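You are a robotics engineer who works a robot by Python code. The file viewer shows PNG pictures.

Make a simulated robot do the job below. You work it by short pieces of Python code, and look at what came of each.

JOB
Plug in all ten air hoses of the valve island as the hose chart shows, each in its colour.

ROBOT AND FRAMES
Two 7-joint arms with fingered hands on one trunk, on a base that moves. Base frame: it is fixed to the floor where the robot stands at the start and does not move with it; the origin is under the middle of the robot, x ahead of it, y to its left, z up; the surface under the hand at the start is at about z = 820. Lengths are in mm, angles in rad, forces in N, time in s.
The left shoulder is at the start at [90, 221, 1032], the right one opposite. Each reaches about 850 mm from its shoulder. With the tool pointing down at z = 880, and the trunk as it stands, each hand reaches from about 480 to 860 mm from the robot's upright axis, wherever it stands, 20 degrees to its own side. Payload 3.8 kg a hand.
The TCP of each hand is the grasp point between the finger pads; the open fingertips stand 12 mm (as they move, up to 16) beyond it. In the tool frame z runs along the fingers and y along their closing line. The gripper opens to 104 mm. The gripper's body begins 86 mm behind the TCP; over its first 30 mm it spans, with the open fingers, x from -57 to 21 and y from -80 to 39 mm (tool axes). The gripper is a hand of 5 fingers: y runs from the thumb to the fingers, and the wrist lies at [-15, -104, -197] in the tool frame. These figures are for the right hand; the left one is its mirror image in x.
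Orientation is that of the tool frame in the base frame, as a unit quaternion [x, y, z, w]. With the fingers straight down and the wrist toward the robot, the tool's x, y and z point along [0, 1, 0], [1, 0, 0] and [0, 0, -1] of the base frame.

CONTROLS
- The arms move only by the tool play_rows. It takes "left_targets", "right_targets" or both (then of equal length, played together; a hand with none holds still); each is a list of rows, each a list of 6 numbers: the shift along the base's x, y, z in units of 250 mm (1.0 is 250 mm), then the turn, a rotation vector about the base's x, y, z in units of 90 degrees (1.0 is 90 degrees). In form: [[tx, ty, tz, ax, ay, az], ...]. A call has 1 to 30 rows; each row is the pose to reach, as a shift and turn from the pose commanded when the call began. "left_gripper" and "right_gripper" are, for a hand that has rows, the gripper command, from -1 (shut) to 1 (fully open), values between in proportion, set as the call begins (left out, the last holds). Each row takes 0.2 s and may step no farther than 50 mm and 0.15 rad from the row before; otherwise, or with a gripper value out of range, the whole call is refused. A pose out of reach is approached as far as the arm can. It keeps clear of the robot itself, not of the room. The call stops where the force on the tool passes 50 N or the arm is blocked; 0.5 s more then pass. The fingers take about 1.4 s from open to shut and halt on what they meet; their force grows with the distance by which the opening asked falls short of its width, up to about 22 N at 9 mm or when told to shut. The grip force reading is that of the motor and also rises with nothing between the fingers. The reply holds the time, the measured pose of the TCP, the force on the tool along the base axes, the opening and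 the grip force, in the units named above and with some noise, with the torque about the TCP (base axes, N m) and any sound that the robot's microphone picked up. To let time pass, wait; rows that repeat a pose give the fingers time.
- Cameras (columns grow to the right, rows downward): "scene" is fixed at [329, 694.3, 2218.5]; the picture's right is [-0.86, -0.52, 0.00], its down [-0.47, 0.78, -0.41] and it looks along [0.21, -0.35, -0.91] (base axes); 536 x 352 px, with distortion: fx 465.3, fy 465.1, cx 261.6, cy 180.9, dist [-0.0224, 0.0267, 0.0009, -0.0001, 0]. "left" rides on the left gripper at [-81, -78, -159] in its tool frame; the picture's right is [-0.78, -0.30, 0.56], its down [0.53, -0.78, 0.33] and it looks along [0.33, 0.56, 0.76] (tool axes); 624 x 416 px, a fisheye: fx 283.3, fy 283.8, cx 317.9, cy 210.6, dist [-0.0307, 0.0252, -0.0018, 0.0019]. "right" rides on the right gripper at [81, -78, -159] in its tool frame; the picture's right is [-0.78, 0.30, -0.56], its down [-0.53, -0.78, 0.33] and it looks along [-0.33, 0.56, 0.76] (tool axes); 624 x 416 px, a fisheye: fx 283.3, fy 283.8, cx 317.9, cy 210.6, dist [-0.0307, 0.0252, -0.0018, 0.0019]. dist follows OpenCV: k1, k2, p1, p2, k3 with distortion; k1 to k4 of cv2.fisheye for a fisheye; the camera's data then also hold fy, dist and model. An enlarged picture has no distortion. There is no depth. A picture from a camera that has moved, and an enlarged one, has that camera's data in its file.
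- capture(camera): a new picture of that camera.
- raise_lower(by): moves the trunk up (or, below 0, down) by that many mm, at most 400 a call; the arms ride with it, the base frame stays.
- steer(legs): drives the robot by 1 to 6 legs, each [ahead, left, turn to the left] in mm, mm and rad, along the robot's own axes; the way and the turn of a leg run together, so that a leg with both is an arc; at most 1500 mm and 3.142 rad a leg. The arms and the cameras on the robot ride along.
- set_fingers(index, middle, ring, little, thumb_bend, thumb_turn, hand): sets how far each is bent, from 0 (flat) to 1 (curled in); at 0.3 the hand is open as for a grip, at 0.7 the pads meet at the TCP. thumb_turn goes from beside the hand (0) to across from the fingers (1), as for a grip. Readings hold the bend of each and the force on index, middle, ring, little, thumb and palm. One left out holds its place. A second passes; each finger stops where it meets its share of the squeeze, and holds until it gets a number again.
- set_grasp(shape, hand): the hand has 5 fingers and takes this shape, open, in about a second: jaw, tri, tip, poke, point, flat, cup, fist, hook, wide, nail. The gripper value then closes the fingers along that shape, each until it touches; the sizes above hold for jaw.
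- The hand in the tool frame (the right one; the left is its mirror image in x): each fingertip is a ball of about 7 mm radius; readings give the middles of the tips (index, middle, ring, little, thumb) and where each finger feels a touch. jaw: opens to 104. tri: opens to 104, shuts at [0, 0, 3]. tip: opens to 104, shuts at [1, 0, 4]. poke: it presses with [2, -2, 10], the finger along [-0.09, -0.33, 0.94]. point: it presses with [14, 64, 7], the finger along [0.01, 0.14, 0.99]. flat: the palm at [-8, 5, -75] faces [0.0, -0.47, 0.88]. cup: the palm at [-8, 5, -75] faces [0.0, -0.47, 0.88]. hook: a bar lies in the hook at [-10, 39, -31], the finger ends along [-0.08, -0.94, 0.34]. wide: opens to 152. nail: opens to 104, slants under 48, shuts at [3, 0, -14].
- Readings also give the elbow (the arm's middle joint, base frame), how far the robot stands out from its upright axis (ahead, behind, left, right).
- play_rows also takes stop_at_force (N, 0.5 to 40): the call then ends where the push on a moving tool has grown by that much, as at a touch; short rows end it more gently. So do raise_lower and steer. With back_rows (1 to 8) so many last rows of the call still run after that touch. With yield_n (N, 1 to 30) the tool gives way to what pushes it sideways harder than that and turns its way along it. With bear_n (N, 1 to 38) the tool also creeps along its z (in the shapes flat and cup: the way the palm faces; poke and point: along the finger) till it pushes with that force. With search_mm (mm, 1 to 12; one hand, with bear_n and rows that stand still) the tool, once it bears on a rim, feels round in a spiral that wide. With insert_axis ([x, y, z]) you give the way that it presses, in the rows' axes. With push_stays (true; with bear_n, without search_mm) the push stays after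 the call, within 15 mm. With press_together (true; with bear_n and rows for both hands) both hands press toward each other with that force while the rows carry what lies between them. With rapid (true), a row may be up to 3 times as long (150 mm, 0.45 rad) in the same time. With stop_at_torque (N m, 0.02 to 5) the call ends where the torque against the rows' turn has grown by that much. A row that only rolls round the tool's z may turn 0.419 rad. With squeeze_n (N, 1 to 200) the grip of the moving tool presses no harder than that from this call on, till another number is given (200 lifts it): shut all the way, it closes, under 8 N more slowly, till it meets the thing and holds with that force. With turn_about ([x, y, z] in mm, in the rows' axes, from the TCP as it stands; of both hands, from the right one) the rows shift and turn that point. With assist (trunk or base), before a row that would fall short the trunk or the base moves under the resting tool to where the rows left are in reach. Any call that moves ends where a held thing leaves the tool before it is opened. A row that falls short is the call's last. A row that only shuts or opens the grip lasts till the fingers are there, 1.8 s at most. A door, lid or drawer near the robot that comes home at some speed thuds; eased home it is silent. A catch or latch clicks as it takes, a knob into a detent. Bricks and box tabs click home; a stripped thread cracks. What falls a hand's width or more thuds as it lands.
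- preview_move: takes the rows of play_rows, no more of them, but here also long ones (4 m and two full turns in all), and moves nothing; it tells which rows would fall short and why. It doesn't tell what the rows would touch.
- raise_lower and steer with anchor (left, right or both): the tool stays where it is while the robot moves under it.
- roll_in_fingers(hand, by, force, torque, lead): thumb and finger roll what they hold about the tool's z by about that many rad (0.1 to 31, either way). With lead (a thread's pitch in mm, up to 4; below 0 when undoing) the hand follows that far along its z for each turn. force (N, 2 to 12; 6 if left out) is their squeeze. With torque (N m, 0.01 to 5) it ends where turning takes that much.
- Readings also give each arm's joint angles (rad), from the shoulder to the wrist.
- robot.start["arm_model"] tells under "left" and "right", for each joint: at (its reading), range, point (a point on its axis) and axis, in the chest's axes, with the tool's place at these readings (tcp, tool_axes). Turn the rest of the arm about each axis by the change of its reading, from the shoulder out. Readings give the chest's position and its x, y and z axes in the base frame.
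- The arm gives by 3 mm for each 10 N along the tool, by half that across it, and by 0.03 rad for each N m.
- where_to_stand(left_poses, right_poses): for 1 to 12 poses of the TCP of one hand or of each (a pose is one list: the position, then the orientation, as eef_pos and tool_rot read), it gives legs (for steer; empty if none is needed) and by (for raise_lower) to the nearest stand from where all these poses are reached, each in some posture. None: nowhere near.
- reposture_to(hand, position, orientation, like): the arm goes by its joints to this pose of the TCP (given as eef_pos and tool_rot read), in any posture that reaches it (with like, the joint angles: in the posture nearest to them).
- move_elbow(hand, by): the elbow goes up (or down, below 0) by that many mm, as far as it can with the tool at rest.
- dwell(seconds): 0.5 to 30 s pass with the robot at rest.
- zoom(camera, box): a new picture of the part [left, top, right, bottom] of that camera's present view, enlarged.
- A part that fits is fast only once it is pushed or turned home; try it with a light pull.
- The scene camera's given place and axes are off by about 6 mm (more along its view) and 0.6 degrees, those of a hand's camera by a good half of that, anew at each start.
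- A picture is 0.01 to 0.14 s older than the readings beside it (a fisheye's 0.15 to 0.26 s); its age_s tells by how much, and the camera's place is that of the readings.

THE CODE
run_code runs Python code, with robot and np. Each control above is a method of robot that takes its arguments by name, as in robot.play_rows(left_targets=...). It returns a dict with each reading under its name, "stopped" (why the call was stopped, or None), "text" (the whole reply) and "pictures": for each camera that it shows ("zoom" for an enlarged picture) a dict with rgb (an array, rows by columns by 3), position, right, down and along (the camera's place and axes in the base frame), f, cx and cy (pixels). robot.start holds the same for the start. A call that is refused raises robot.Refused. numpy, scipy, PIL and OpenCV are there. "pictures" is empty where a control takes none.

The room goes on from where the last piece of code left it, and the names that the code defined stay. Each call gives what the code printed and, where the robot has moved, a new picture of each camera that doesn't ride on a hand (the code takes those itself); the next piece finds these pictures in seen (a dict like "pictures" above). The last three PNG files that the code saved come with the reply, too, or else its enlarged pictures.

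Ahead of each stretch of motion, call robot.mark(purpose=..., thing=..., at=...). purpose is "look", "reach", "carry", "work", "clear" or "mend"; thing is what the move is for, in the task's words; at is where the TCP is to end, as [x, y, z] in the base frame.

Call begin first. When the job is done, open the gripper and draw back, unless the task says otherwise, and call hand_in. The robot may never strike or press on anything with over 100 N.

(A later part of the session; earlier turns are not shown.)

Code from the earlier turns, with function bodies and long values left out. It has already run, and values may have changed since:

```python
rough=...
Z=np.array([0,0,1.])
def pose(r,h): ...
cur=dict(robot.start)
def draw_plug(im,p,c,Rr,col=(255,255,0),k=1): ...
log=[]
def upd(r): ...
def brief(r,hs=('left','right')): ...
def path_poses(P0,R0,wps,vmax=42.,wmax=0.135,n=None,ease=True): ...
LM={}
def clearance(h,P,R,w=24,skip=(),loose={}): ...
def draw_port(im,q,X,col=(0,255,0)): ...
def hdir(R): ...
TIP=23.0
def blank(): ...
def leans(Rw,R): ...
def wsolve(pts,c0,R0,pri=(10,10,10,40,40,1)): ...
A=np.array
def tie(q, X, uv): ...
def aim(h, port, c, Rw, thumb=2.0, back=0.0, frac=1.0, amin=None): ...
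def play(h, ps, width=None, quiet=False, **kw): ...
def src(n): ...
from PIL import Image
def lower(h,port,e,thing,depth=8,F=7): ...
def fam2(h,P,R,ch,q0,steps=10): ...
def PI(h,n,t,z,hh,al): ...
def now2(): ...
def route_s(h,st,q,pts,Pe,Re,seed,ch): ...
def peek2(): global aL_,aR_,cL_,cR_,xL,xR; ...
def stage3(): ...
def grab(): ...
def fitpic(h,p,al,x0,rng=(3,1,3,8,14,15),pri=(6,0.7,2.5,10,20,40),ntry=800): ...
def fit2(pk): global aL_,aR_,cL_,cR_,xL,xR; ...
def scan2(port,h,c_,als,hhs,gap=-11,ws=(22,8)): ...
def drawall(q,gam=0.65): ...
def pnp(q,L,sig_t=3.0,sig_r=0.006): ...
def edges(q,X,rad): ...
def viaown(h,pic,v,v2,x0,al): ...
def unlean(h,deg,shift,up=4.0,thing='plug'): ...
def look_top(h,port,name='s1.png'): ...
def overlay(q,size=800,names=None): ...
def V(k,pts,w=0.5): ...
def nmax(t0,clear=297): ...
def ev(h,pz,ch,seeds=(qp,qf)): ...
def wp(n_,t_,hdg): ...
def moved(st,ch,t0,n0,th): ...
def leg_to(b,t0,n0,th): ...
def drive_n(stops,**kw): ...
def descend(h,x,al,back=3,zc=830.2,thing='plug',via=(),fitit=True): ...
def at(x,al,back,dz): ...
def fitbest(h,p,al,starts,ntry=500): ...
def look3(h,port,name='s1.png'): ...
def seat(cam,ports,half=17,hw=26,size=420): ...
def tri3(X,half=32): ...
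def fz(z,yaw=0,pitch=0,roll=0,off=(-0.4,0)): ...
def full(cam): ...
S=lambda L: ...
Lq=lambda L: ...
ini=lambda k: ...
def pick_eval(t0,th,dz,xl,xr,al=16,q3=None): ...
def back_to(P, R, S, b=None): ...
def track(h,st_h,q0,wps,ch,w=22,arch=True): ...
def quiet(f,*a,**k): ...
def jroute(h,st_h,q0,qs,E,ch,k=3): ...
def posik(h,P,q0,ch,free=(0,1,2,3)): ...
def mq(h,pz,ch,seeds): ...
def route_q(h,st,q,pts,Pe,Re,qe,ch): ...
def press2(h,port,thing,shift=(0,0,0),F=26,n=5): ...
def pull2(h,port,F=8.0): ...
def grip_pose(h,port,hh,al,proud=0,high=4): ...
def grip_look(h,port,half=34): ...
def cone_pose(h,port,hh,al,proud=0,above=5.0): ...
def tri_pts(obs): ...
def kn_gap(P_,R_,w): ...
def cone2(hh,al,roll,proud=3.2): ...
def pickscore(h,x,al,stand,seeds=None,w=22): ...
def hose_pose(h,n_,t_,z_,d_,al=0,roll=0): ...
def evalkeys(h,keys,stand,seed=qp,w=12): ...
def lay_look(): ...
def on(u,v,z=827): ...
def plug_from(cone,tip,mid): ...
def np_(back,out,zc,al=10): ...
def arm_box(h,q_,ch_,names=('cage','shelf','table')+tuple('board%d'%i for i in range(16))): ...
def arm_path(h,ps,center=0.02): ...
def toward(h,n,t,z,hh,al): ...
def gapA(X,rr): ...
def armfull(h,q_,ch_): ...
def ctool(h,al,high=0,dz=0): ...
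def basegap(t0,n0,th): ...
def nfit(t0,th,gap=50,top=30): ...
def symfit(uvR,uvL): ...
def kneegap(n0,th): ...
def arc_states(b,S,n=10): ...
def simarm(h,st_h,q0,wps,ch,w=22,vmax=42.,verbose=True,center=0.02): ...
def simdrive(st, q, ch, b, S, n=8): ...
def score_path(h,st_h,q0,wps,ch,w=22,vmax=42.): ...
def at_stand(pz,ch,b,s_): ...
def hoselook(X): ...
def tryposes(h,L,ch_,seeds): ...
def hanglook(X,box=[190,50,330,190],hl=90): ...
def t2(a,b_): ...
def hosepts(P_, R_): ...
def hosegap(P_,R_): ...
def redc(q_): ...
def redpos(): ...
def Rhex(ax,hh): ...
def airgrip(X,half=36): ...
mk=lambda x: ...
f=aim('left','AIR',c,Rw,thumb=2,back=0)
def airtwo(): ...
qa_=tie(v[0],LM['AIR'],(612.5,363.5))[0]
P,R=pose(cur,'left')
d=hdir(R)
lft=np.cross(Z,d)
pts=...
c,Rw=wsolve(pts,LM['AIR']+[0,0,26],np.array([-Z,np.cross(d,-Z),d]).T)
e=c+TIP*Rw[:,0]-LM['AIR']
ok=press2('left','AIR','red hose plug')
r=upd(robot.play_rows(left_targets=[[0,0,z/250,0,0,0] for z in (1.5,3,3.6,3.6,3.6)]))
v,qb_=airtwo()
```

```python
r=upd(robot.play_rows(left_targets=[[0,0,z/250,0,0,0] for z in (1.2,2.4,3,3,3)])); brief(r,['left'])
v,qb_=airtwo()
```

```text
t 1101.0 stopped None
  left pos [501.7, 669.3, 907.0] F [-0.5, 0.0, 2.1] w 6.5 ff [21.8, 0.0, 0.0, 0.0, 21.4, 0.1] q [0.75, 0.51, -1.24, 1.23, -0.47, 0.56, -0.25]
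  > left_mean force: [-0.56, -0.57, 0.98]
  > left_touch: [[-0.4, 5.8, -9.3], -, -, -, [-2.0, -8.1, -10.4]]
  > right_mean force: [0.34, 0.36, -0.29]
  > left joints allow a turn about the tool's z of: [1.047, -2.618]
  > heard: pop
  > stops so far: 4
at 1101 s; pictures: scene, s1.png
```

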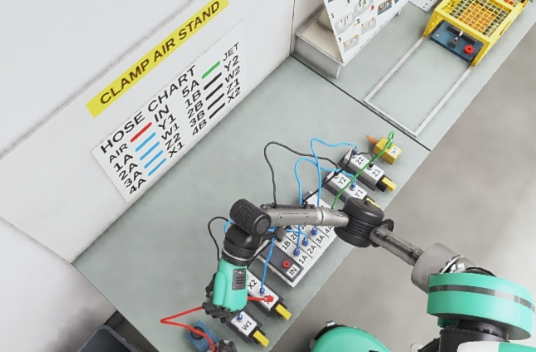

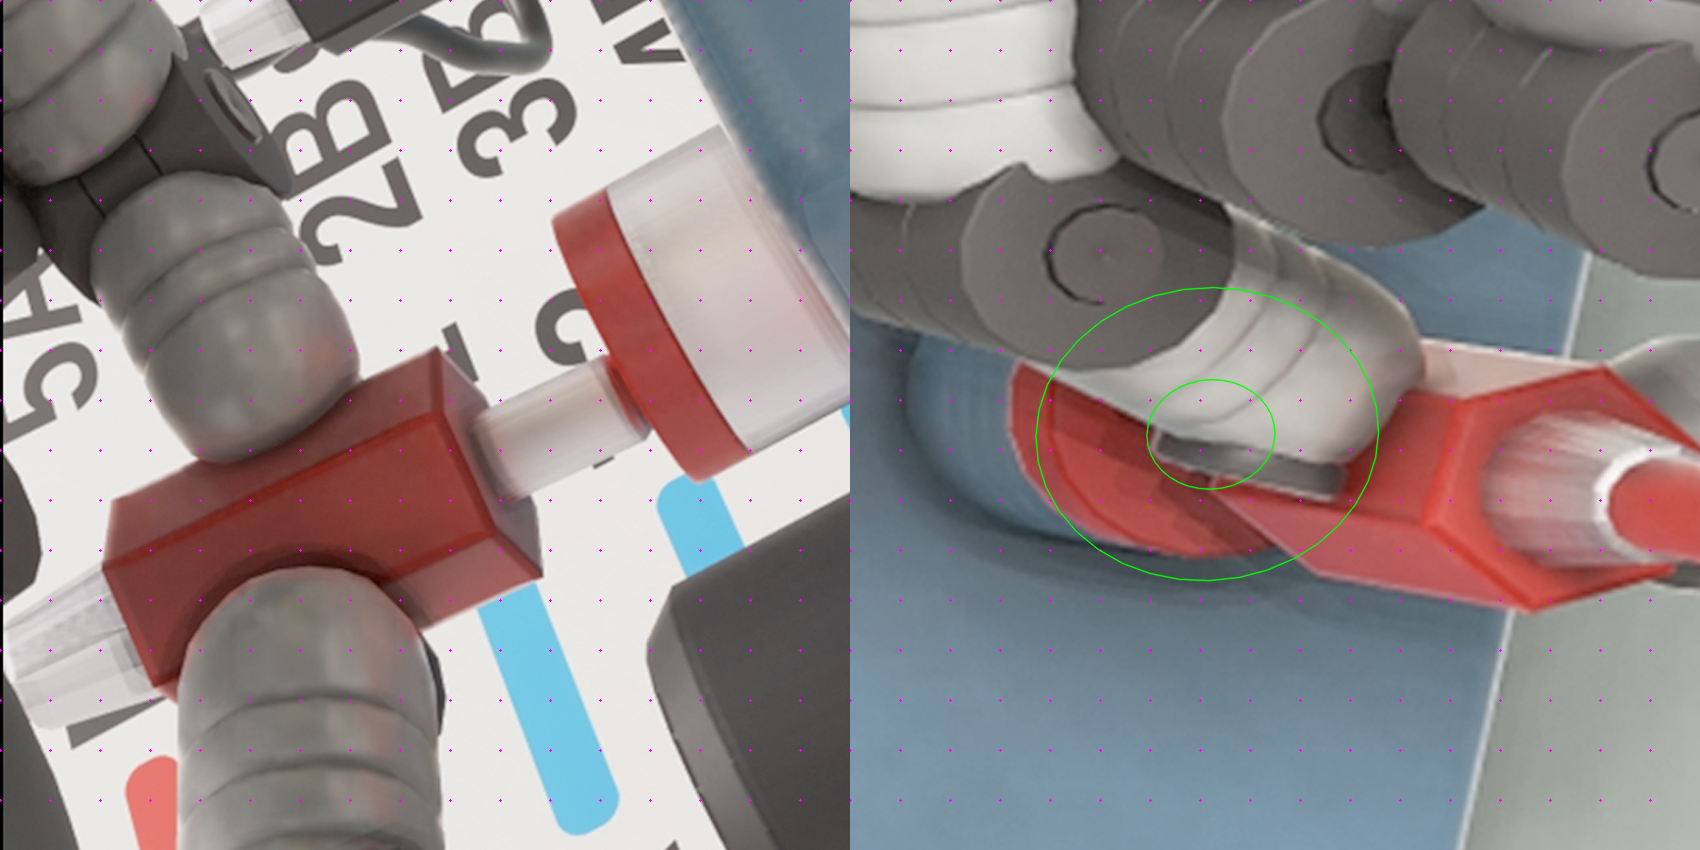

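```python
robot.mark(purpose='mend',thing='red hose plug came free of AIR: lift clear and press again',at=[float(v_) for v_ in f(-11)[0]])
r=upd(robot.play_rows(left_targets=[[0,0,z/250,0,0,0] for z in (3,6,7,7)])); brief(r,['left'])
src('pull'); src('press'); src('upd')
v,qb_=airtwo()
```

```text
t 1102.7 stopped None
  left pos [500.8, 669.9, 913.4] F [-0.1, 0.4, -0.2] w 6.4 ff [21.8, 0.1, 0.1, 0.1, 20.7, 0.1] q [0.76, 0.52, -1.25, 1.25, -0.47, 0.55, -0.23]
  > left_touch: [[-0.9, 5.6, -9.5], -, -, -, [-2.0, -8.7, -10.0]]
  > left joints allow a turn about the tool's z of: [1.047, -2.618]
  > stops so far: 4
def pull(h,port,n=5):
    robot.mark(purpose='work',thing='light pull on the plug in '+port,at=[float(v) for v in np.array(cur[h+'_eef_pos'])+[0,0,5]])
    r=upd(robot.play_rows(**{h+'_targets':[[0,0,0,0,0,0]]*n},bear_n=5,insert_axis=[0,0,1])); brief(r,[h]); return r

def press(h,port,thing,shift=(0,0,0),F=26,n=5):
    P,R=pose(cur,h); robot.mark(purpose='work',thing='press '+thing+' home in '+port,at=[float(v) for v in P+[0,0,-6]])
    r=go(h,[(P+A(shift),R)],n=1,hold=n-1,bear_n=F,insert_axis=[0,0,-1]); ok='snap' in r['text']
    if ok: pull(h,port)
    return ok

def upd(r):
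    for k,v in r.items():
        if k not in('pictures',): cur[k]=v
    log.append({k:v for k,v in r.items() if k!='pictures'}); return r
at 1103 s; pictures: scene, s1.png
```

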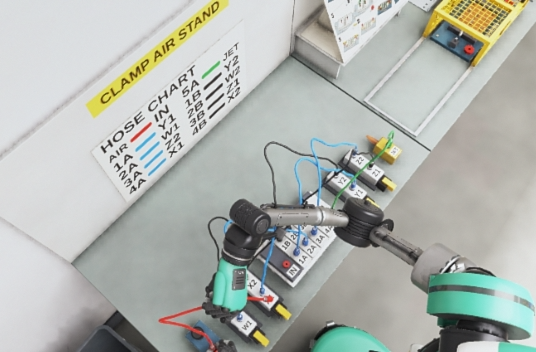

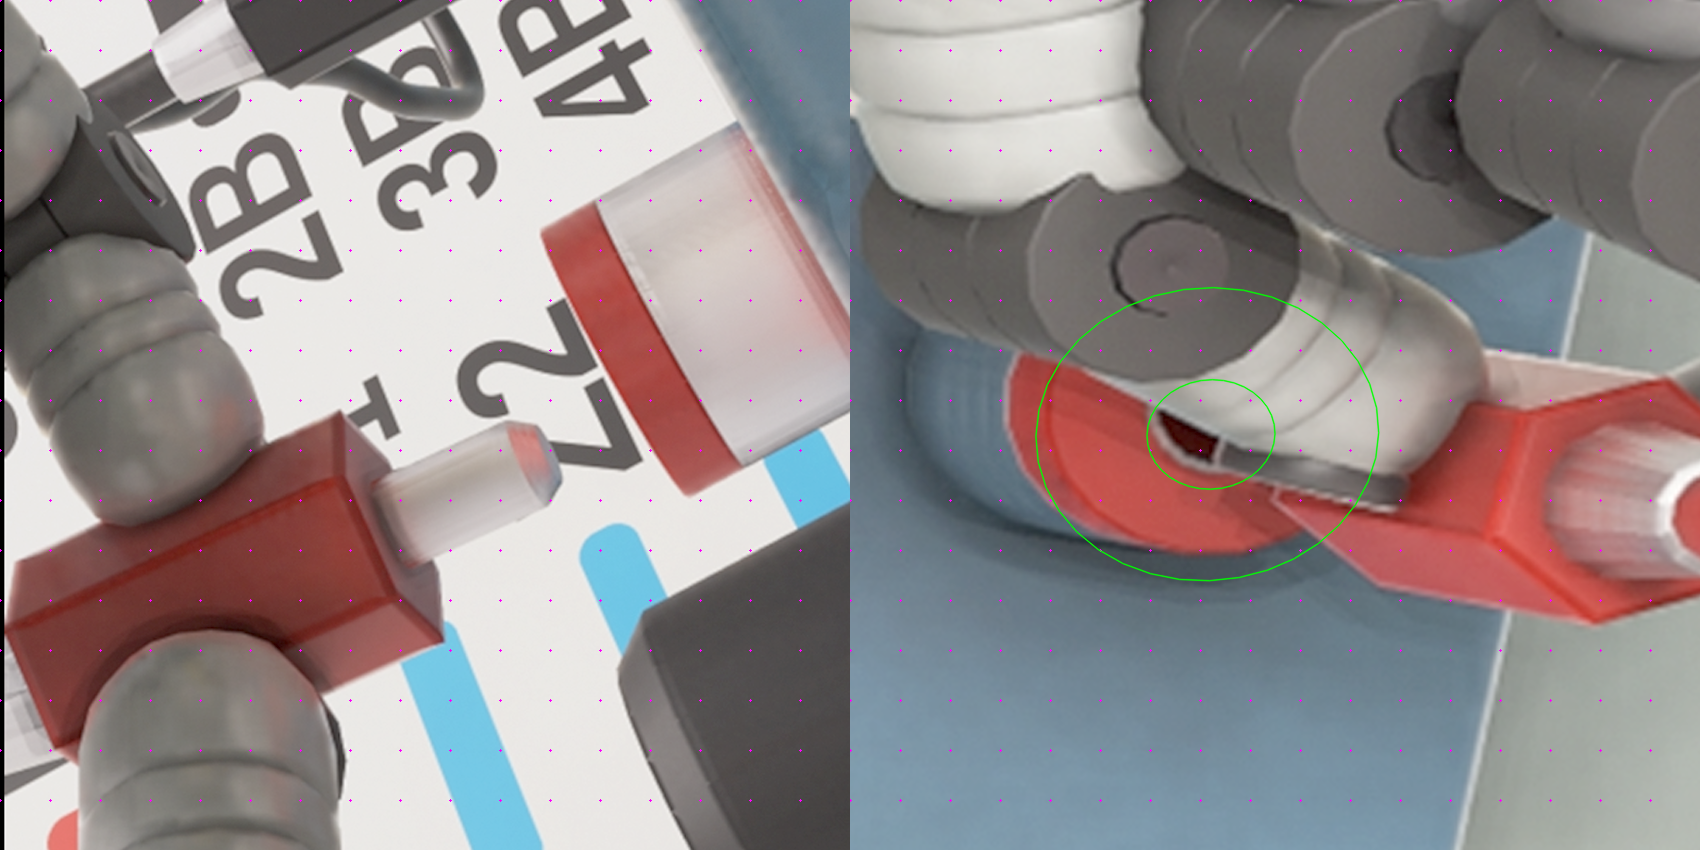

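```python
def portof(P_): 
    k_=min(rough,key=lambda k:np.linalg.norm(LM[k][:2]-A(P_)[:2])); return k_,np.linalg.norm(LM[k_][:2]-A(P_)[:2])
import re
idx=[i for i,r_ in enumerate(log) if re.search(r'heard: .*(snap|pop|click)',r_.get('text',''))]
show=sorted(set(j for i in idx for j in range(i,min(i+4,len(log)))))
for j in show:
    r_=log[j]
    if 'left_eef_pos' not in r_: continue
    o=[]
    for h in ('left','right'):
        k_,dd=portof(r_[h+'_eef_pos'])
        if dd<22 and r_[h+'_eef_pos'][2]<912 and r_[h+'_gripper_width']<12: o.append('%s %s z%.1f F%s m%s'%(h[0],k_,r_[h+'_eef_pos'][2],r_[h+'_ft_force'],(r_.get(h+'_mean force') or [0,0,None])[2]))
    hs=re.findall(r'heard: ([^\n]*)',r_['text'])
    if o or hs: print(j,round(r_['time'],1),hs,o)
blank()
```

```text
31 72.1 ['snap'] ['l 1B z888.7 F[1.2, 1.0, 18.8] m16.03']
32 73.2 [] ['l 1B z894.3 F[0.6, -2.7, -9.5] m-0.35']
59 121.2 ['snap'] ['l Y2 z892.3 F[-0.1, 0.4, 23.9] m18.22']
60 122.3 [] ['l Y2 z897.9 F[-1.3, -3.2, -9.6] m5.73']
75 156.7 ['snap'] ['r 2B z891.6 F[4.6, -1.0, 15.6] m13.76']
76 157.8 [] ['r 2B z894.8 F[5.9, -0.7, -4.8] m-2.26']
96 237.2 ['snap'] ['r W2 z897.2 F[1.6, -1.4, 17.7] m11.27']
97 238.7 [] ['r W2 z903.2 F[-0.3, 0.0, -6.8] m-2.92']
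120 291.1 ['snap'] ['l W1 z895.0 F[-0.7, 1.5, 17.4] m12.78']
121 292.4 [] ['l W1 z899.3 F[-1.3, -1.0, -7.4] m-3.08']
132 319.6 ['snap'] ['l 2A z889.4 F[-1.3, 2.3, 18.7] m13.89']
133 320.8 [] ['l 2A z895.6 F[-1.5, -0.3, -5.9] m-0.74']
164 394.4 ['snap'] ['l 1A z891.9 F[-1.7, -1.3, 17.0] m12.66']
165 395.6 [] ['l 1A z897.0 F[-0.1, -3.4, -4.7] m-1.35']
169 401.5 ['snap'] ['r Y1 z893.8 F[-2.9, -0.8, 18.8] m12.57']
170 403.0 [] ['r Y1 z899.6 F[0.9, -1.2, -7.2] m-1.03']
210 508.1 ['snap'] ['l 3B z892.3 F[-1.4, 1.4, 17.7] m13.89']
211 509.7 [] ['l 3B z896.4 F[1.3, 0.1, -6.3] m0.02']
218 532.2 ['snap'] ['r Z1 z893.4 F[-1.1, 0.8, 21.5] m19.91']
219 533.5 [] ['r Z1 z897.2 F[0.2, 2.4, -8.0] m1.23']
246 608.6 ['snap'] ['r 4B z893.2 F[1.0, 0.4, 16.9] m12.89']
247 609.8 [] ['r 4B z896.2 F[3.9, 0.8, -7.7] m1.46']
261 633.9 ['snap'] ['l X2 z891.7 F[0.8, -1.0, 20.2] m14.37']
262 635.1 [] ['l X2 z896.2 F[0.9, -2.4, -8.3] m4.24']
297 740.8 ['snap'] ['r Z2 z890.3 F[-0.8, 1.9, 18.1] m15.78']
298 742.4 [] ['r Z2 z895.2 F[1.4, 5.4, -5.2] m-0.63']
307 765.0 ['snap'] ['l 3A z892.6 F[-1.2, -1.6, 22.2] m17.08']
308 766.2 [] ['l 3A z898.3 F[-0.1, -2.4, -8.4] m5.31']
327 797.6 ['pop'] []
337 810.9 ['snap'] []
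348 830.6 ['snap'] []
369 882.6 ['snap'] ['r 4A z893.3 F[-2.6, -1.8, 18.4] m15.17']
370 883.9 [] ['r 4A z896.9 F[0.1, -1.8, -3.4] m-3.69']
371 884.3 [] ['r 4A z897.2 F[-2.0, 0.1, -7.6] mNone']
375 890.2 ['snap'] ['l X1 z893.6 F[-0.9, 0.4, 16.5] m14.87']
376 891.2 [] ['l X1 z897.9 F[0.2, 0.0, -6.7] m-5.64']
420 999.7 ['snap'] ['l 5A z889.8 F[-2.1, 1.3, 16.2] m15.21']
421 1001.1 [] ['l 5A z893.1 F[0.5, -0.5, -7.4] m-7.09']
425 1017.5 ['snap'] ['r JET z894.0 F[-1.8, -0.7, 18.9] m12.95']
426 1018.7 [] ['r JET z898.1 F[-0.7, 2.9, -6.5] m-6.03']
457 1097.4 ['snap'] ['l AIR z892.9 F[-4.2, -0.2, 16.2] m14.38']
458 1098.7 [] ['l AIR z896.5 F[-1.1, -2.0, -0.2] m-0.25']
459 1099.9 [] ['l AIR z901.0 F[-2.4, -1.1, -4.3] m-4.17']
460 1101.0 ['pop'] ['l AIR z907.0 F[-0.5, 0.0, 2.1] m0.98']
at 1103 s; pictures: b.png
```

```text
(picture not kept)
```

```python
for j in list(range(316,362)):
    r_=log[j]
    if 'left_eef_pos' not in r_: continue
    o=[]
    for h in ('left','right'):
        k_,dd=portof(r_[h+'_eef_pos'])
        if dd<40 and r_[h+'_eef_pos'][2]<935: o.append('%s %s z%.1f w%.1f F%s m%s'%(h[0],k_,r_[h+'_eef_pos'][2],r_[h+'_gripper_width'],r_[h+'_ft_force'],(r_.get(h+'_mean force') or [0,0,None])[2]))
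    hs=re.findall(r'heard: ([^\n]*)',r_['text'])
    if o or hs: print(j,round(r_['time'],1),hs,o)
blank()
```

```text
316 779.4 [] ['l 2A z916.0 w2.3 F[-0.1, -1.2, 2.3] m1.48']
317 780.8 [] ['l 2A z915.0 w2.0 F[-2.2, -1.4, 27.0] m20.96']
318 782.3 [] ['l 2A z919.6 w1.6 F[-1.3, -1.2, -9.9] m1.65']
319 783.9 [] ['l 2A z922.2 w1.2 F[-1.7, -0.7, -11.4] m-11.54']
320 785.9 [] ['l 2A z914.2 w0.3 F[-1.1, -0.8, 28.4] m18.22']
321 787.3 [] ['l 2A z913.8 w10.6 F[-0.9, 0.3, 0.8] mNone']
322 789.0 [] ['l 2A z915.8 w4.3 F[-1.4, 0.3, 2.1] m3.79']
323 791.0 [] ['l 2A z925.3 w3.5 F[-2.4, 0.8, -7.7] m-7.36']
324 792.4 [] ['l 2A z914.7 w9.5 F[-1.2, -0.9, 0.4] mNone']
325 794.1 [] ['l 2A z916.7 w2.6 F[-1.3, -0.3, 2.1] m2.15']
326 796.0 [] ['l 2A z925.5 w1.7 F[-2.8, 0.5, -9.2] m-9.71']
327 797.6 ['pop'] ['l 2A z933.4 w0.0 F[0.2, 0.0, 2.2] m-1.15']
328 798.4 [] ['l 2A z933.5 w0.0 F[0.0, 0.2, 2.6] mNone']
329 799.1 [] ['l 2A z933.6 w0.0 F[-0.2, 0.3, 0.0] mNone']
330 800.7 [] ['l 2A z928.7 w0.0 F[0.1, -0.3, 1.0] mNone']
331 802.1 [] ['l 2A z920.6 w0.0 F[-0.1, -1.5, 17.8] m14.39']
332 803.4 [] ['l 2A z922.1 w11.7 F[0.3, -0.8, -0.7] mNone']
333 804.4 [] ['l 2A z923.8 w11.3 F[-2.1, 0.6, -1.9] mNone']
334 807.1 [] ['l 2A z924.9 w1.0 F[-0.7, -0.6, 1.6] m1.68']
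335 807.8 [] ['l 2A z924.3 w0.9 F[-0.1, -0.7, 2.0] mNone']
336 809.4 [] ['l 2A z918.6 w0.1 F[-0.6, -1.8, 25.2] m19.06']
337 810.9 ['snap'] ['l 2A z914.3 w0.1 F[-0.8, -2.2, 24.7] m23.58']
338 812.5 [] ['l 2A z923.9 w0.1 F[1.1, -1.0, -1.2] m4.61']
339 815.2 [] ['l 2A z922.9 w0.1 F[0.9, -1.3, 1.7] mNone']
340 817.1 [] ['l 2A z922.4 w11.1 F[-2.7, 0.2, 0.2] mNone']
341 819.7 [] ['l 2A z922.9 w3.3 F[-0.4, -0.5, 2.8] m2.6']
342 821.8 [] ['l 2A z932.3 w3.1 F[-0.8, -1.0, 0.4] mNone']
343 823.0 [] ['l 2A z931.0 w3.1 F[-3.0, -0.2, 0.5] mNone']
344 824.1 [] ['l 2A z931.8 w3.2 F[-1.4, 0.5, 0.3] mNone']
345 825.9 [] ['l 2A z927.5 w3.2 F[-1.9, 0.4, 0.9] mNone']
346 827.4 [] ['l 2A z925.1 w2.9 F[-0.4, 2.4, 5.5] mNone']
347 828.8 [] ['l 2A z924.3 w2.9 F[0.9, -0.6, 2.7] mNone']
348 830.6 ['snap'] ['l 2A z912.3 w1.9 F[1.2, -1.5, 24.3] m16.98']
349 831.9 [] ['l 2A z915.1 w2.1 F[2.3, -1.6, -4.7] mNone']
350 832.6 [] ['l 2A z916.2 w2.1 F[1.1, -1.1, -5.6] m-5.22']
at 1103 s; pictures: b.png
```

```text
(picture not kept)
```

```python
def air_solve(v,pl,pr,tip,hf,hr2,hf2):
    qa_=tie(v[0],LM['AIR'],pl)[0]; qb_=tie(v[1],LM['AIR'],pr)[0]; P,R=pose(cur,'left'); d=hdir(R); lft=np.cross(Z,d)
    pts=[(qa_,(TIP,0,0),A(tip,float)),(qa_,(12,0,0),A(hf,float)),(qb_,(-12,0,0),A(hr2,float)),(qb_,(12,0,0),A(hf2,float))]
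    c,Rw=wsolve(pts,LM['AIR']+[0,0,26],np.array([-Z,np.cross(d,-Z),d]).T); e=c+TIP*Rw[:,0]-LM['AIR']; print(leans(Rw,R),A([e@d,e@lft,e[2]]).round(1),'axis tool',(R.T@Rw[:,0]).round(2))
    return c,Rw,e,qa_,qb_
c,Rw,e,qa_,qb_=air_solve(v,(614.5,364),(365,408),(550,455),(392,525.5),(783.5,502),(566,462))
ims=[]
for q2 in (qa_,qb_):
    im=(255*(q2['rgb']/255.)**0.65).astype(np.uint8); draw_plug(im,q2,c,Rhex(Rw[:,0],-8)); draw_port(im,q2,LM['AIR']); ims.append(im)
Image.fromarray(np.hstack(ims)).save('s1.png')
f=aim('left','AIR',c,Rw,thumb=1); print(clearance('left',*f(-11),22,skip=('AIR',))[:2])
```

```text
res [-0.6 -0.2  0.6  0.3 -0.1 -0.2  0.   0. ]
(np.float64(1.8), np.float64(-4.7)) [1.  2.8 6.4] axis tool [-0.98 -0.03  0.19]
[(19.7, 'table', 'cam'), (41.3, 'knob', 'thumb')]
at 1103 s; pictures: s1.png
```

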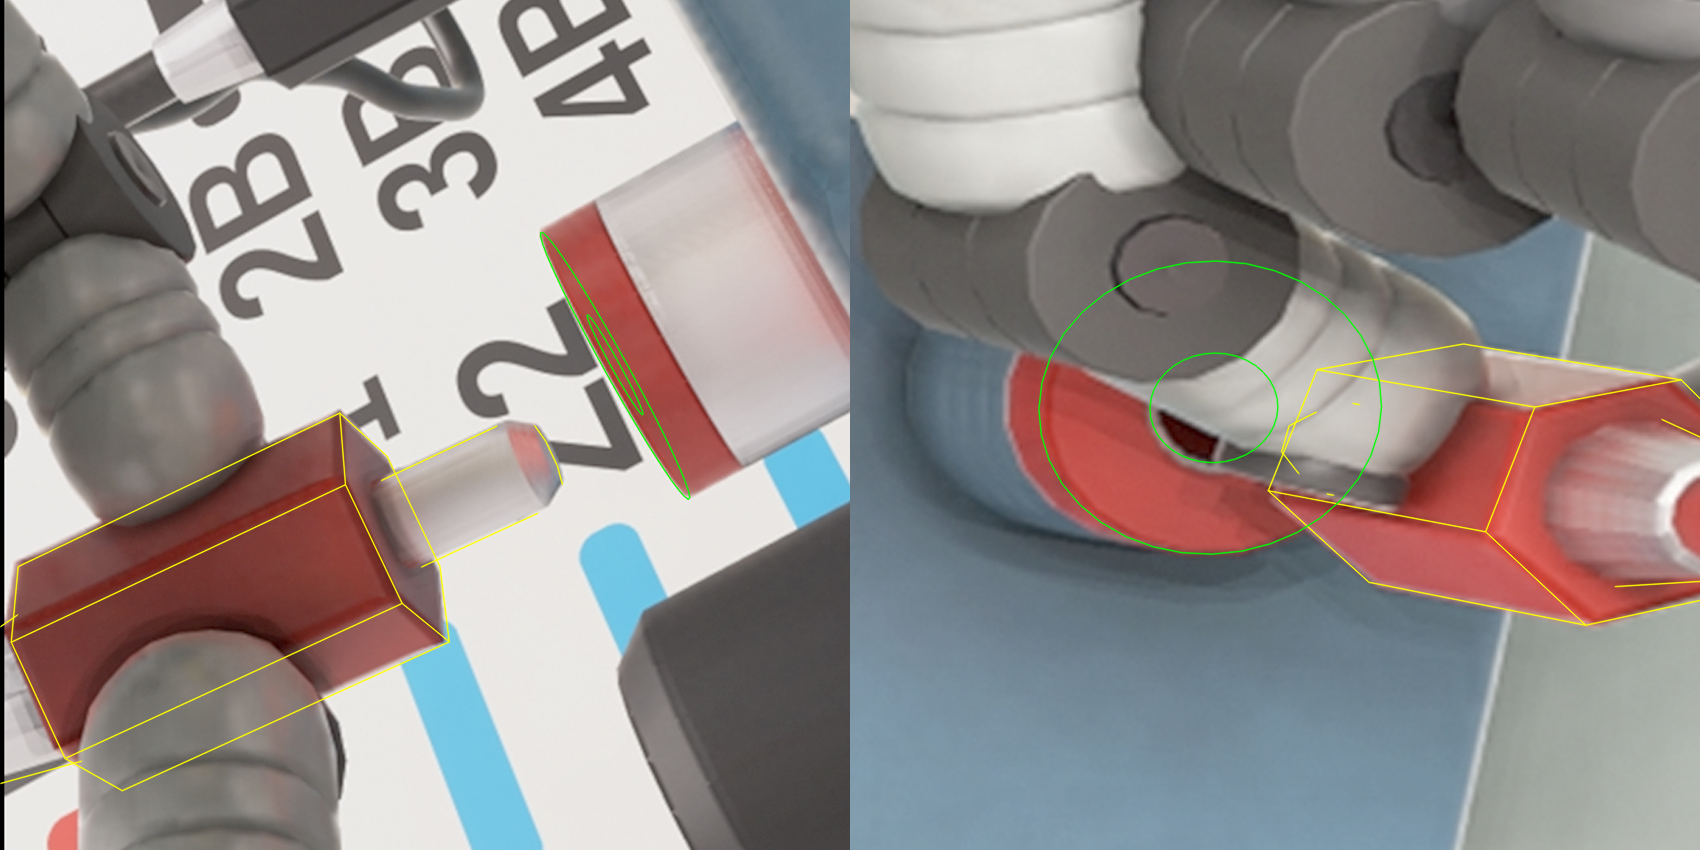

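```python
f=aim('left','AIR',c,Rw,thumb=0.5)
ps=path_poses(*pose(cur,'left'),[f(2.5)],vmax=3,wmax=0.04,ease=False)
r=play('left',ps+[ps[-1]],stop_at_force=5)
v,qb_=airtwo()
```

```text
t 1103.8 stopped None
  left pos [497.6, 670.0, 908.7] F [0.0, -0.1, -0.8] w 5.8 ff [20.5, 0.0, 0.0, 0.0, 20.2, 0.1] q [0.7, 0.49, -1.17, 1.18, -0.41, 0.64, -0.29]
  > left_touch: [[-0.1, 6.0, -7.2], -, -, -, [0.2, -8.3, -11.4]]
  > left joints allow a turn about the tool's z of: [1.047, -2.618]
  > stops so far: 4
at 1104 s; pictures: scene, s1.png
```

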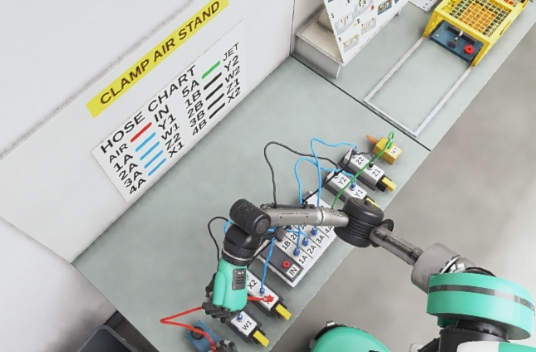

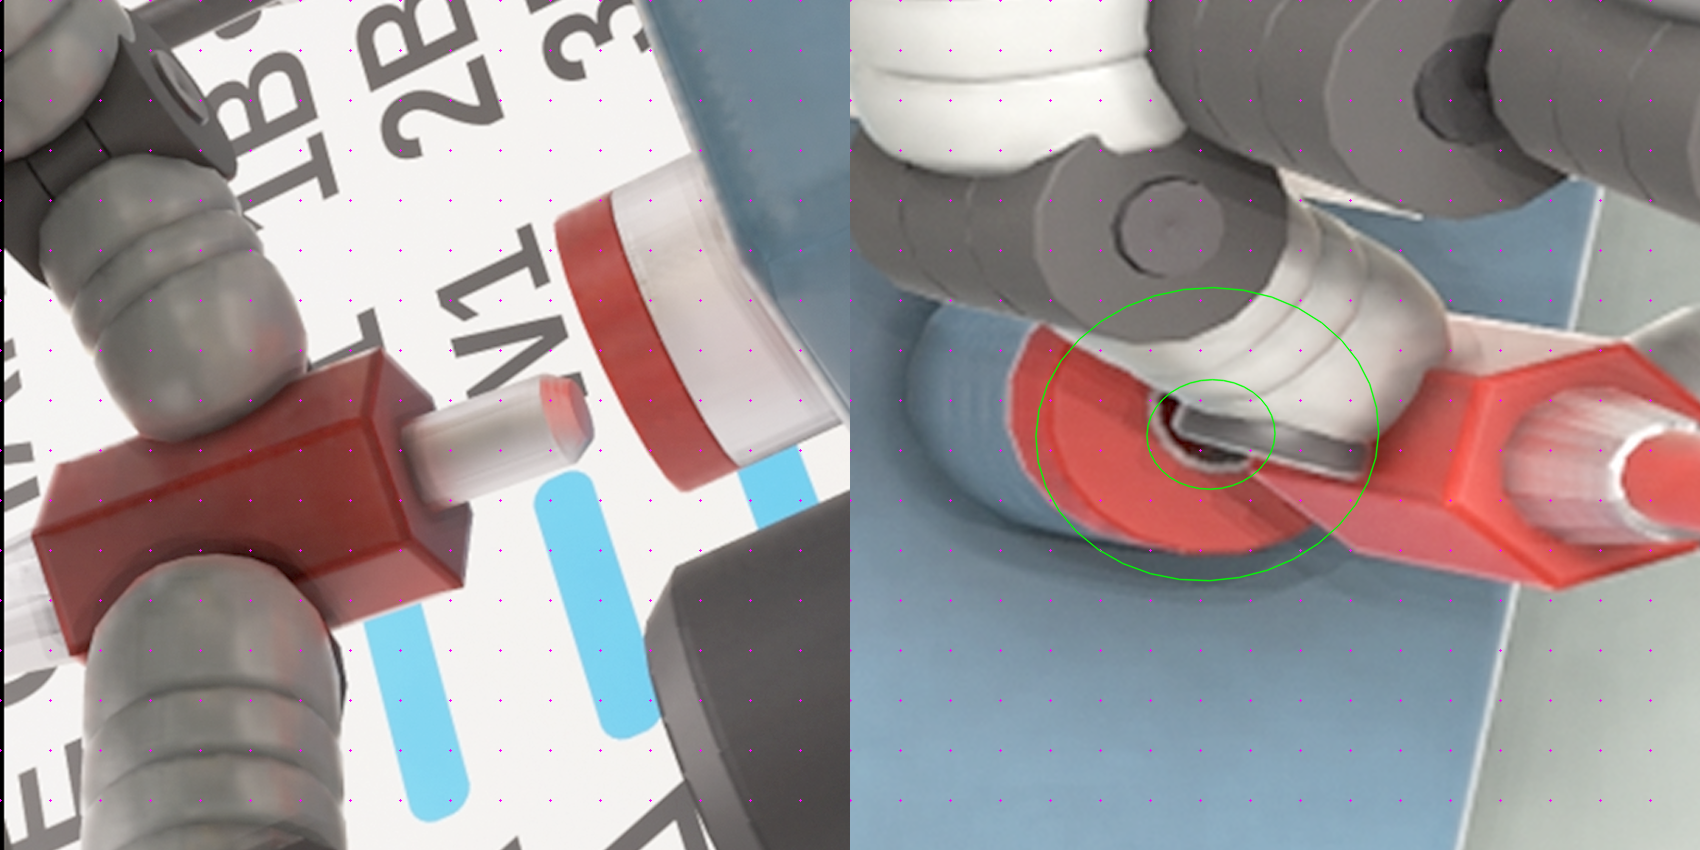

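```python
print(cur['left_fingertips'])
c,Rw,e,qa_,qb_=air_solve(v,(620,356),(365,412),(580,410),(423,468),(743,465.5),(539,427.5))
f=aim('left','AIR',c,Rw,thumb=0,frac=0.8); print(clearance('left',*f(-11),22,skip=('AIR',))[:2])
ps=path_poses(*pose(cur,'left'),[f(2.5)],vmax=2.5,wmax=0.035,ease=False)
if clearance('left',*f(-11),22,skip=('AIR',))[0][0]>8: r=play('left',ps+[ps[-1]],stop_at_force=5)
v,qb_=airtwo(); print(cur['left_fingertips'])
```

```text
[[-3.6, 10.5, -12.2], [8.0, -1.7, -58.7], [26.4, -5.1, -63.8], [36.7, -6.0, -70.5], [2.2, -11.8, -16.2]]
res [ 0.4  0.  -0.3 -1.   0.   0.1  0.5  0.4]
(np.float64(2.3), np.float64(-6.3)) [-1.2  2.8  3.3] axis tool [-0.98 -0.16  0.15]
[(15.7, 'table', 'cam'), (42.2, 'knob', 'thumb')]
t 1105.3 stopped None
  left pos [499.4, 669.6, 909.0] F [-0.2, -0.1, 0.6] w 5.8 ff [21.2, 0.0, 0.1, 0.0, 21.1, 0.1] q [0.66, 0.45, -1.12, 1.11, -0.36, 0.72, -0.33]
  > left_touch: [[-0.1, 5.7, -7.7], -, -, -, [0.4, -8.0, -10.9]]
  > left joints allow a turn about the tool's z of: [1.047, -2.618]
  > stops so far: 4
[[-3.6, 10.5, -12.2], [8.0, -1.7, -58.7], [26.4, -5.1, -63.8], [36.7, -6.0, -70.5], [2.2, -11.8, -16.2]]
at 1105 s; pictures: scene, s1.png
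```

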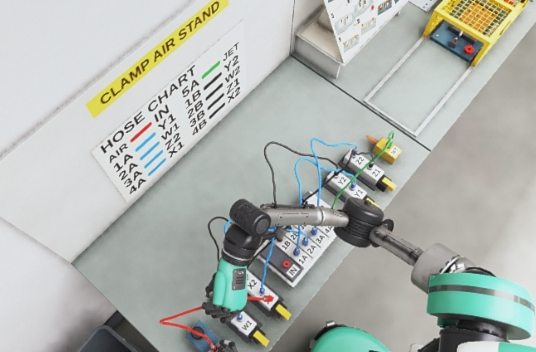

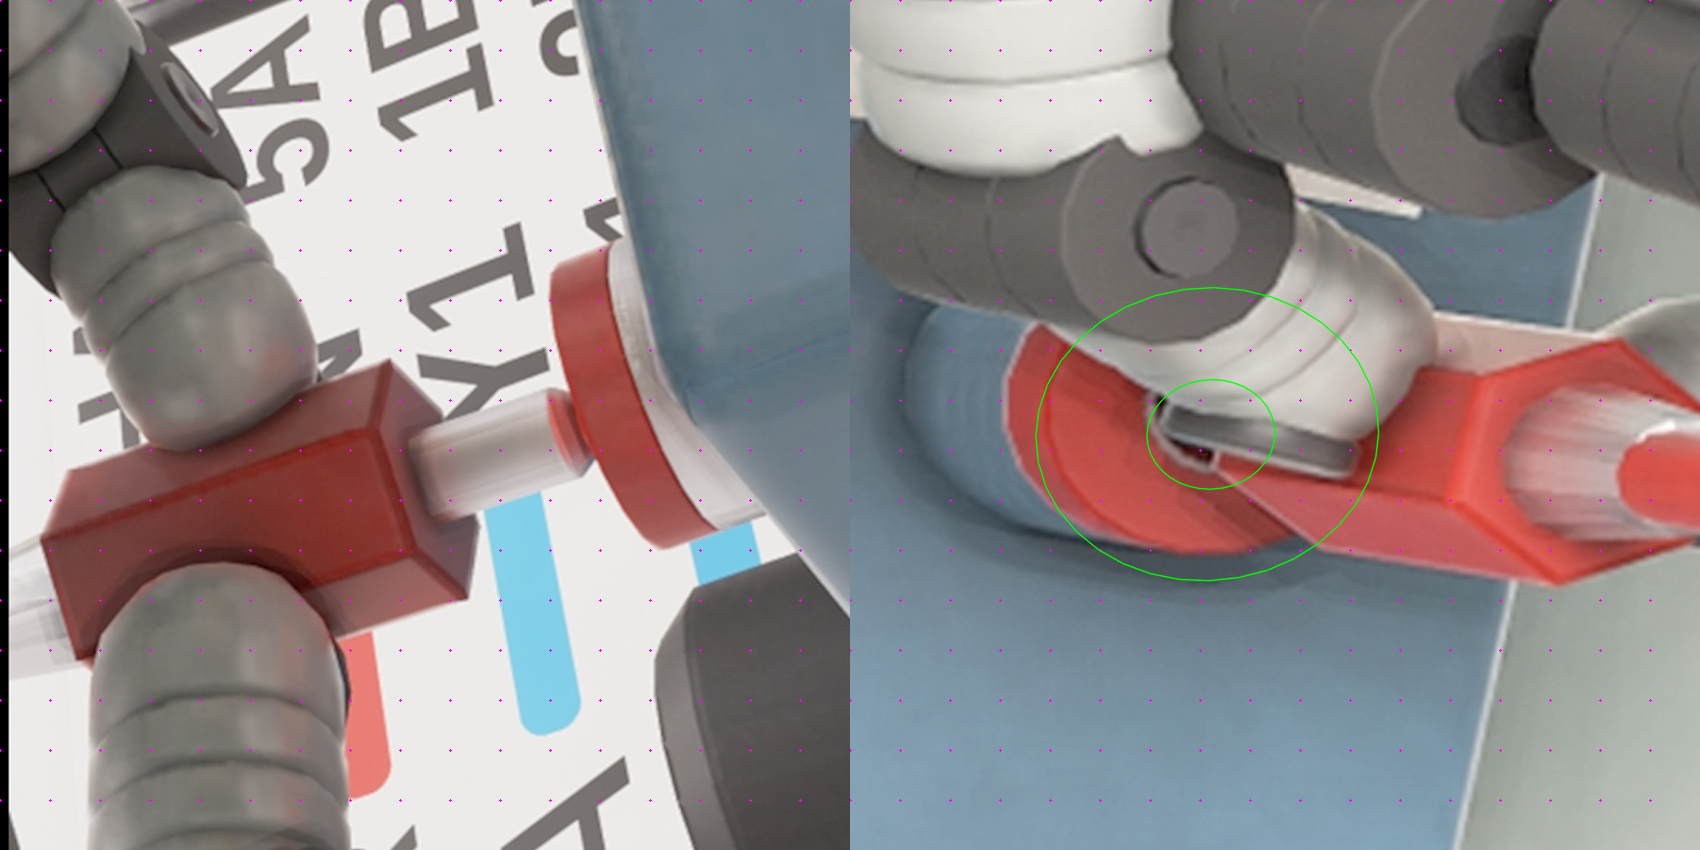

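```python
c,Rw,e,qa_,qb_=air_solve(v,(607.5,408),(362,412),(578,428),(428.5,479.5),(741,462),(501,424))
assert np.hypot(e[0],e[1])<2
r=lower('left','AIR',e,'red hose plug')
v,qb_=airtwo(); print(cur['left_fingertips'])
```

```text
res [ 1.5 -0.7 -1.6  0.2 -0.2  0.1  0.4  0.2]
(np.float64(0.9), np.float64(-1.8)) [-0.7  0.9  1.7] axis tool [-0.98 -0.16  0.14]
t 1106.9 stopped stopped in row 4 (left hand): the force on the tool changed by as much as was asked; the commanded pose now lies on the row's line, as far along as the tool got
  left pos [499.7, 666.9, 905.1] F [0.9, 0.8, 0.6] w 5.8 ff [21.9, 0.0, 0.0, 0.0, 23.0, 0.1] q [0.66, 0.43, -1.12, 1.09, -0.36, 0.74, -0.34]
  > left_touch: [[-1.9, 5.5, -8.7], -, -, -, [2.0, -7.6, -11.1]]
  > left joints allow a turn about the tool's z of: [1.047, -2.618]
  > stops so far: 4
  > stopped in row 4 (left hand): the force on the tool changed by as much as was asked; the commanded pose now lies on the row's line, as far along as the tool got
tip depth -2.2
[[-2.6, 10.0, -13.0], [8.0, -1.7, -58.7], [26.4, -5.1, -63.8], [36.7, -6.0, -70.5], [3.5, -11.5, -16.0]]
at 1108 s; pictures: scene, s1.png
```

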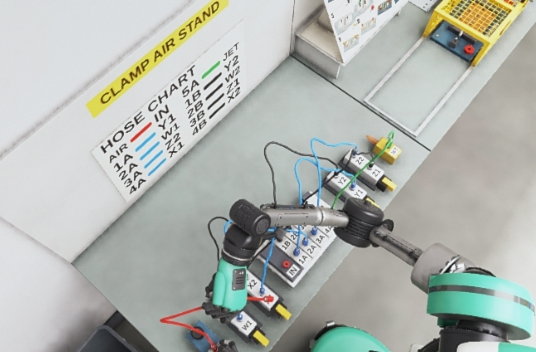

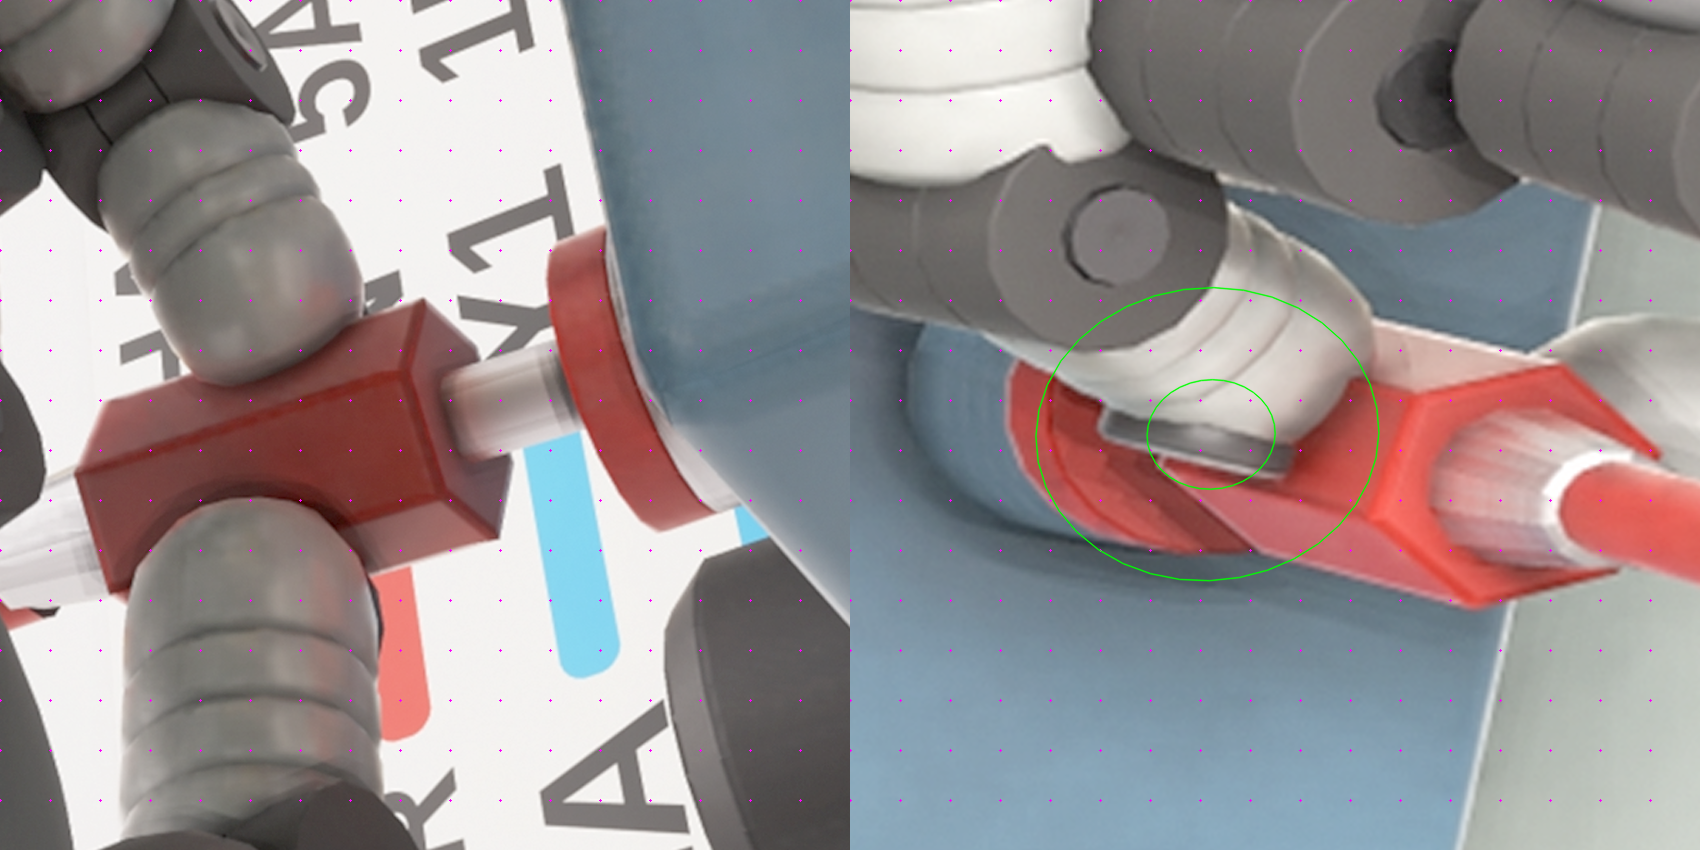

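```python
c,Rw,e,qa_,qb_=air_solve(v,(604,389),(362,412),(607,378),(461.5,419),(670,486),(455,432))
ax=Rw[:,0]; sh=A([ax[0],ax[1],0])*22*0.8; print(sh.round(1))
P,R=pose(cur,'left'); robot.mark(purpose='work',thing='press red hose plug home in AIR',at=[float(v_) for v_ in P+[0,0,-8]])
r=upd(robot.play_rows(left_targets=[[sh[0]/250,sh[1]/250,0,0,0,0]]*9,bear_n=26,insert_axis=[0,0,-1])); brief(r,['left'])
v,qb_=airtwo(); print(cur['left_fingertips'])
```

```text
res [ 1.  -0.5 -1.7  4.  -0.1  0.1 -2.2 -1.7]
(np.float64(4.6), np.float64(-2.5)) [-0.6 -0.4 -0.8] axis tool [-0.98 -0.18  0.08]
[-1.   1.2  0. ]
t 1110.1 stopped None
  left pos [498.9, 669.0, 888.9] F [-1.4, 4.4, 22.1] w 5.7 ff [23.1, 0.1, 0.1, 0.1, 28.8, 0.1] q [0.65, 0.38, -1.1, 0.98, -0.35, 0.8, -0.39]
  > left_mean force: [-0.5, 2.76, 16.81]
  > left_touch: [[-1.4, 5.4, -8.6], -, -, -, [4.4, -7.7, -11.9]]
  > right_mean force: [0.0, 0.07, -0.72]
  > left joints allow a turn about the tool's z of: [1.047, -2.618]
  > heard: snap
  > stops so far: 4
[[-2.6, 10.0, -13.0], [8.0, -1.7, -58.7], [26.4, -5.1, -63.8], [36.7, -6.0, -70.5], [5.0, -11.7, -15.8]]
at 1110 s; pictures: scene, s1.png
```

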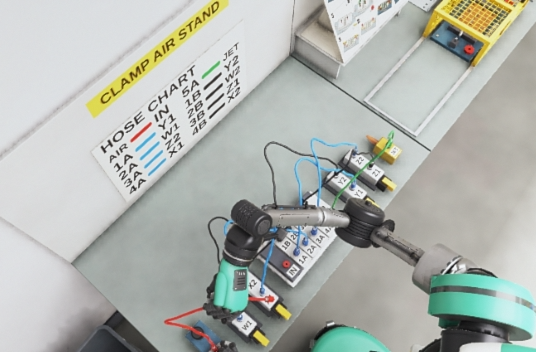

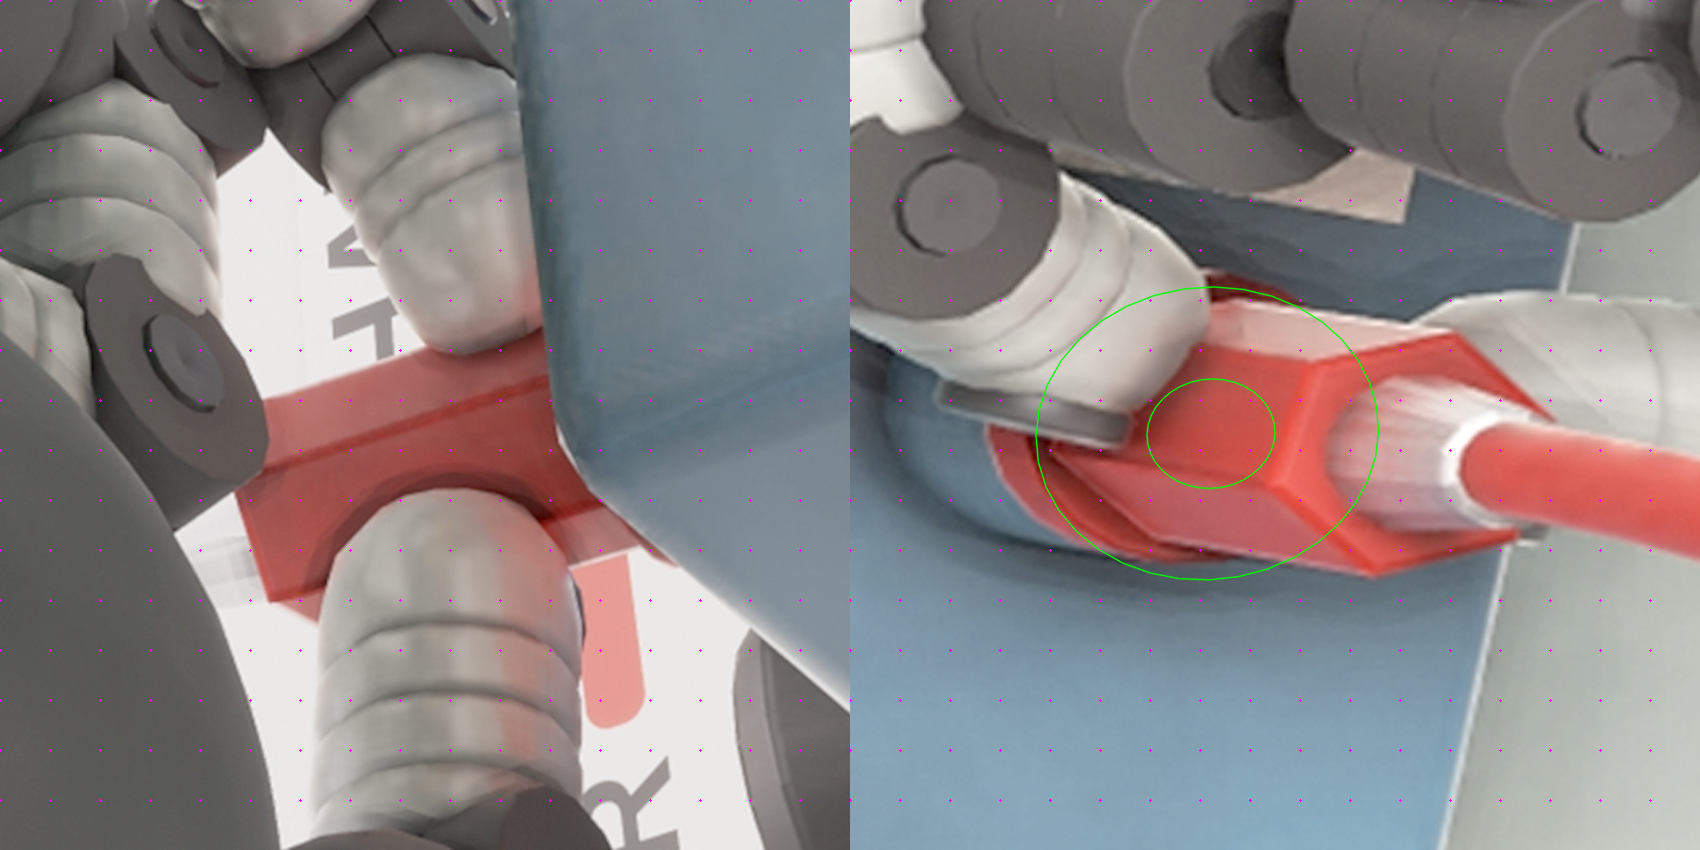

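```python
robot.mark(purpose='work',thing='light pull on the plug in AIR',at=[float(v_) for v_ in A(cur['left_eef_pos'])+[0,0,6]])
up=(22.1+6)*0.6
r=upd(robot.play_rows(left_targets=[[0,0,up*s/250,0,0,0] for s in (0.35,0.65,0.87,1,1,1)])); brief(r,['left'])
v,qb_=airtwo(); print(cur['left_fingertips'])
```

```text
t 1111.4 stopped None
  left pos [497.3, 669.6, 892.2] F [1.2, 2.1, -0.7] w 5.7 ff [24.2, 0.0, 0.1, 0.0, 26.5, 0.0] q [0.65, 0.41, -1.11, 1.04, -0.36, 0.76, -0.36]
  > left_mean force: [1.46, 2.23, 0.13]
  > left_touch: [[-0.8, 4.9, -7.5], -, -, -, [1.9, -8.3, -9.8]]
  > right_mean force: [0.48, -0.29, -0.32]
  > left joints allow a turn about the tool's z of: [1.047, -2.618]
  > stops so far: 4
[[-3.9, 9.8, -12.8], [8.0, -1.7, -58.7], [26.4, -5.1, -63.8], [36.7, -6.0, -70.5], [1.8, -13.5, -15.1]]
at 1111 s; pictures: scene, s1.png
```

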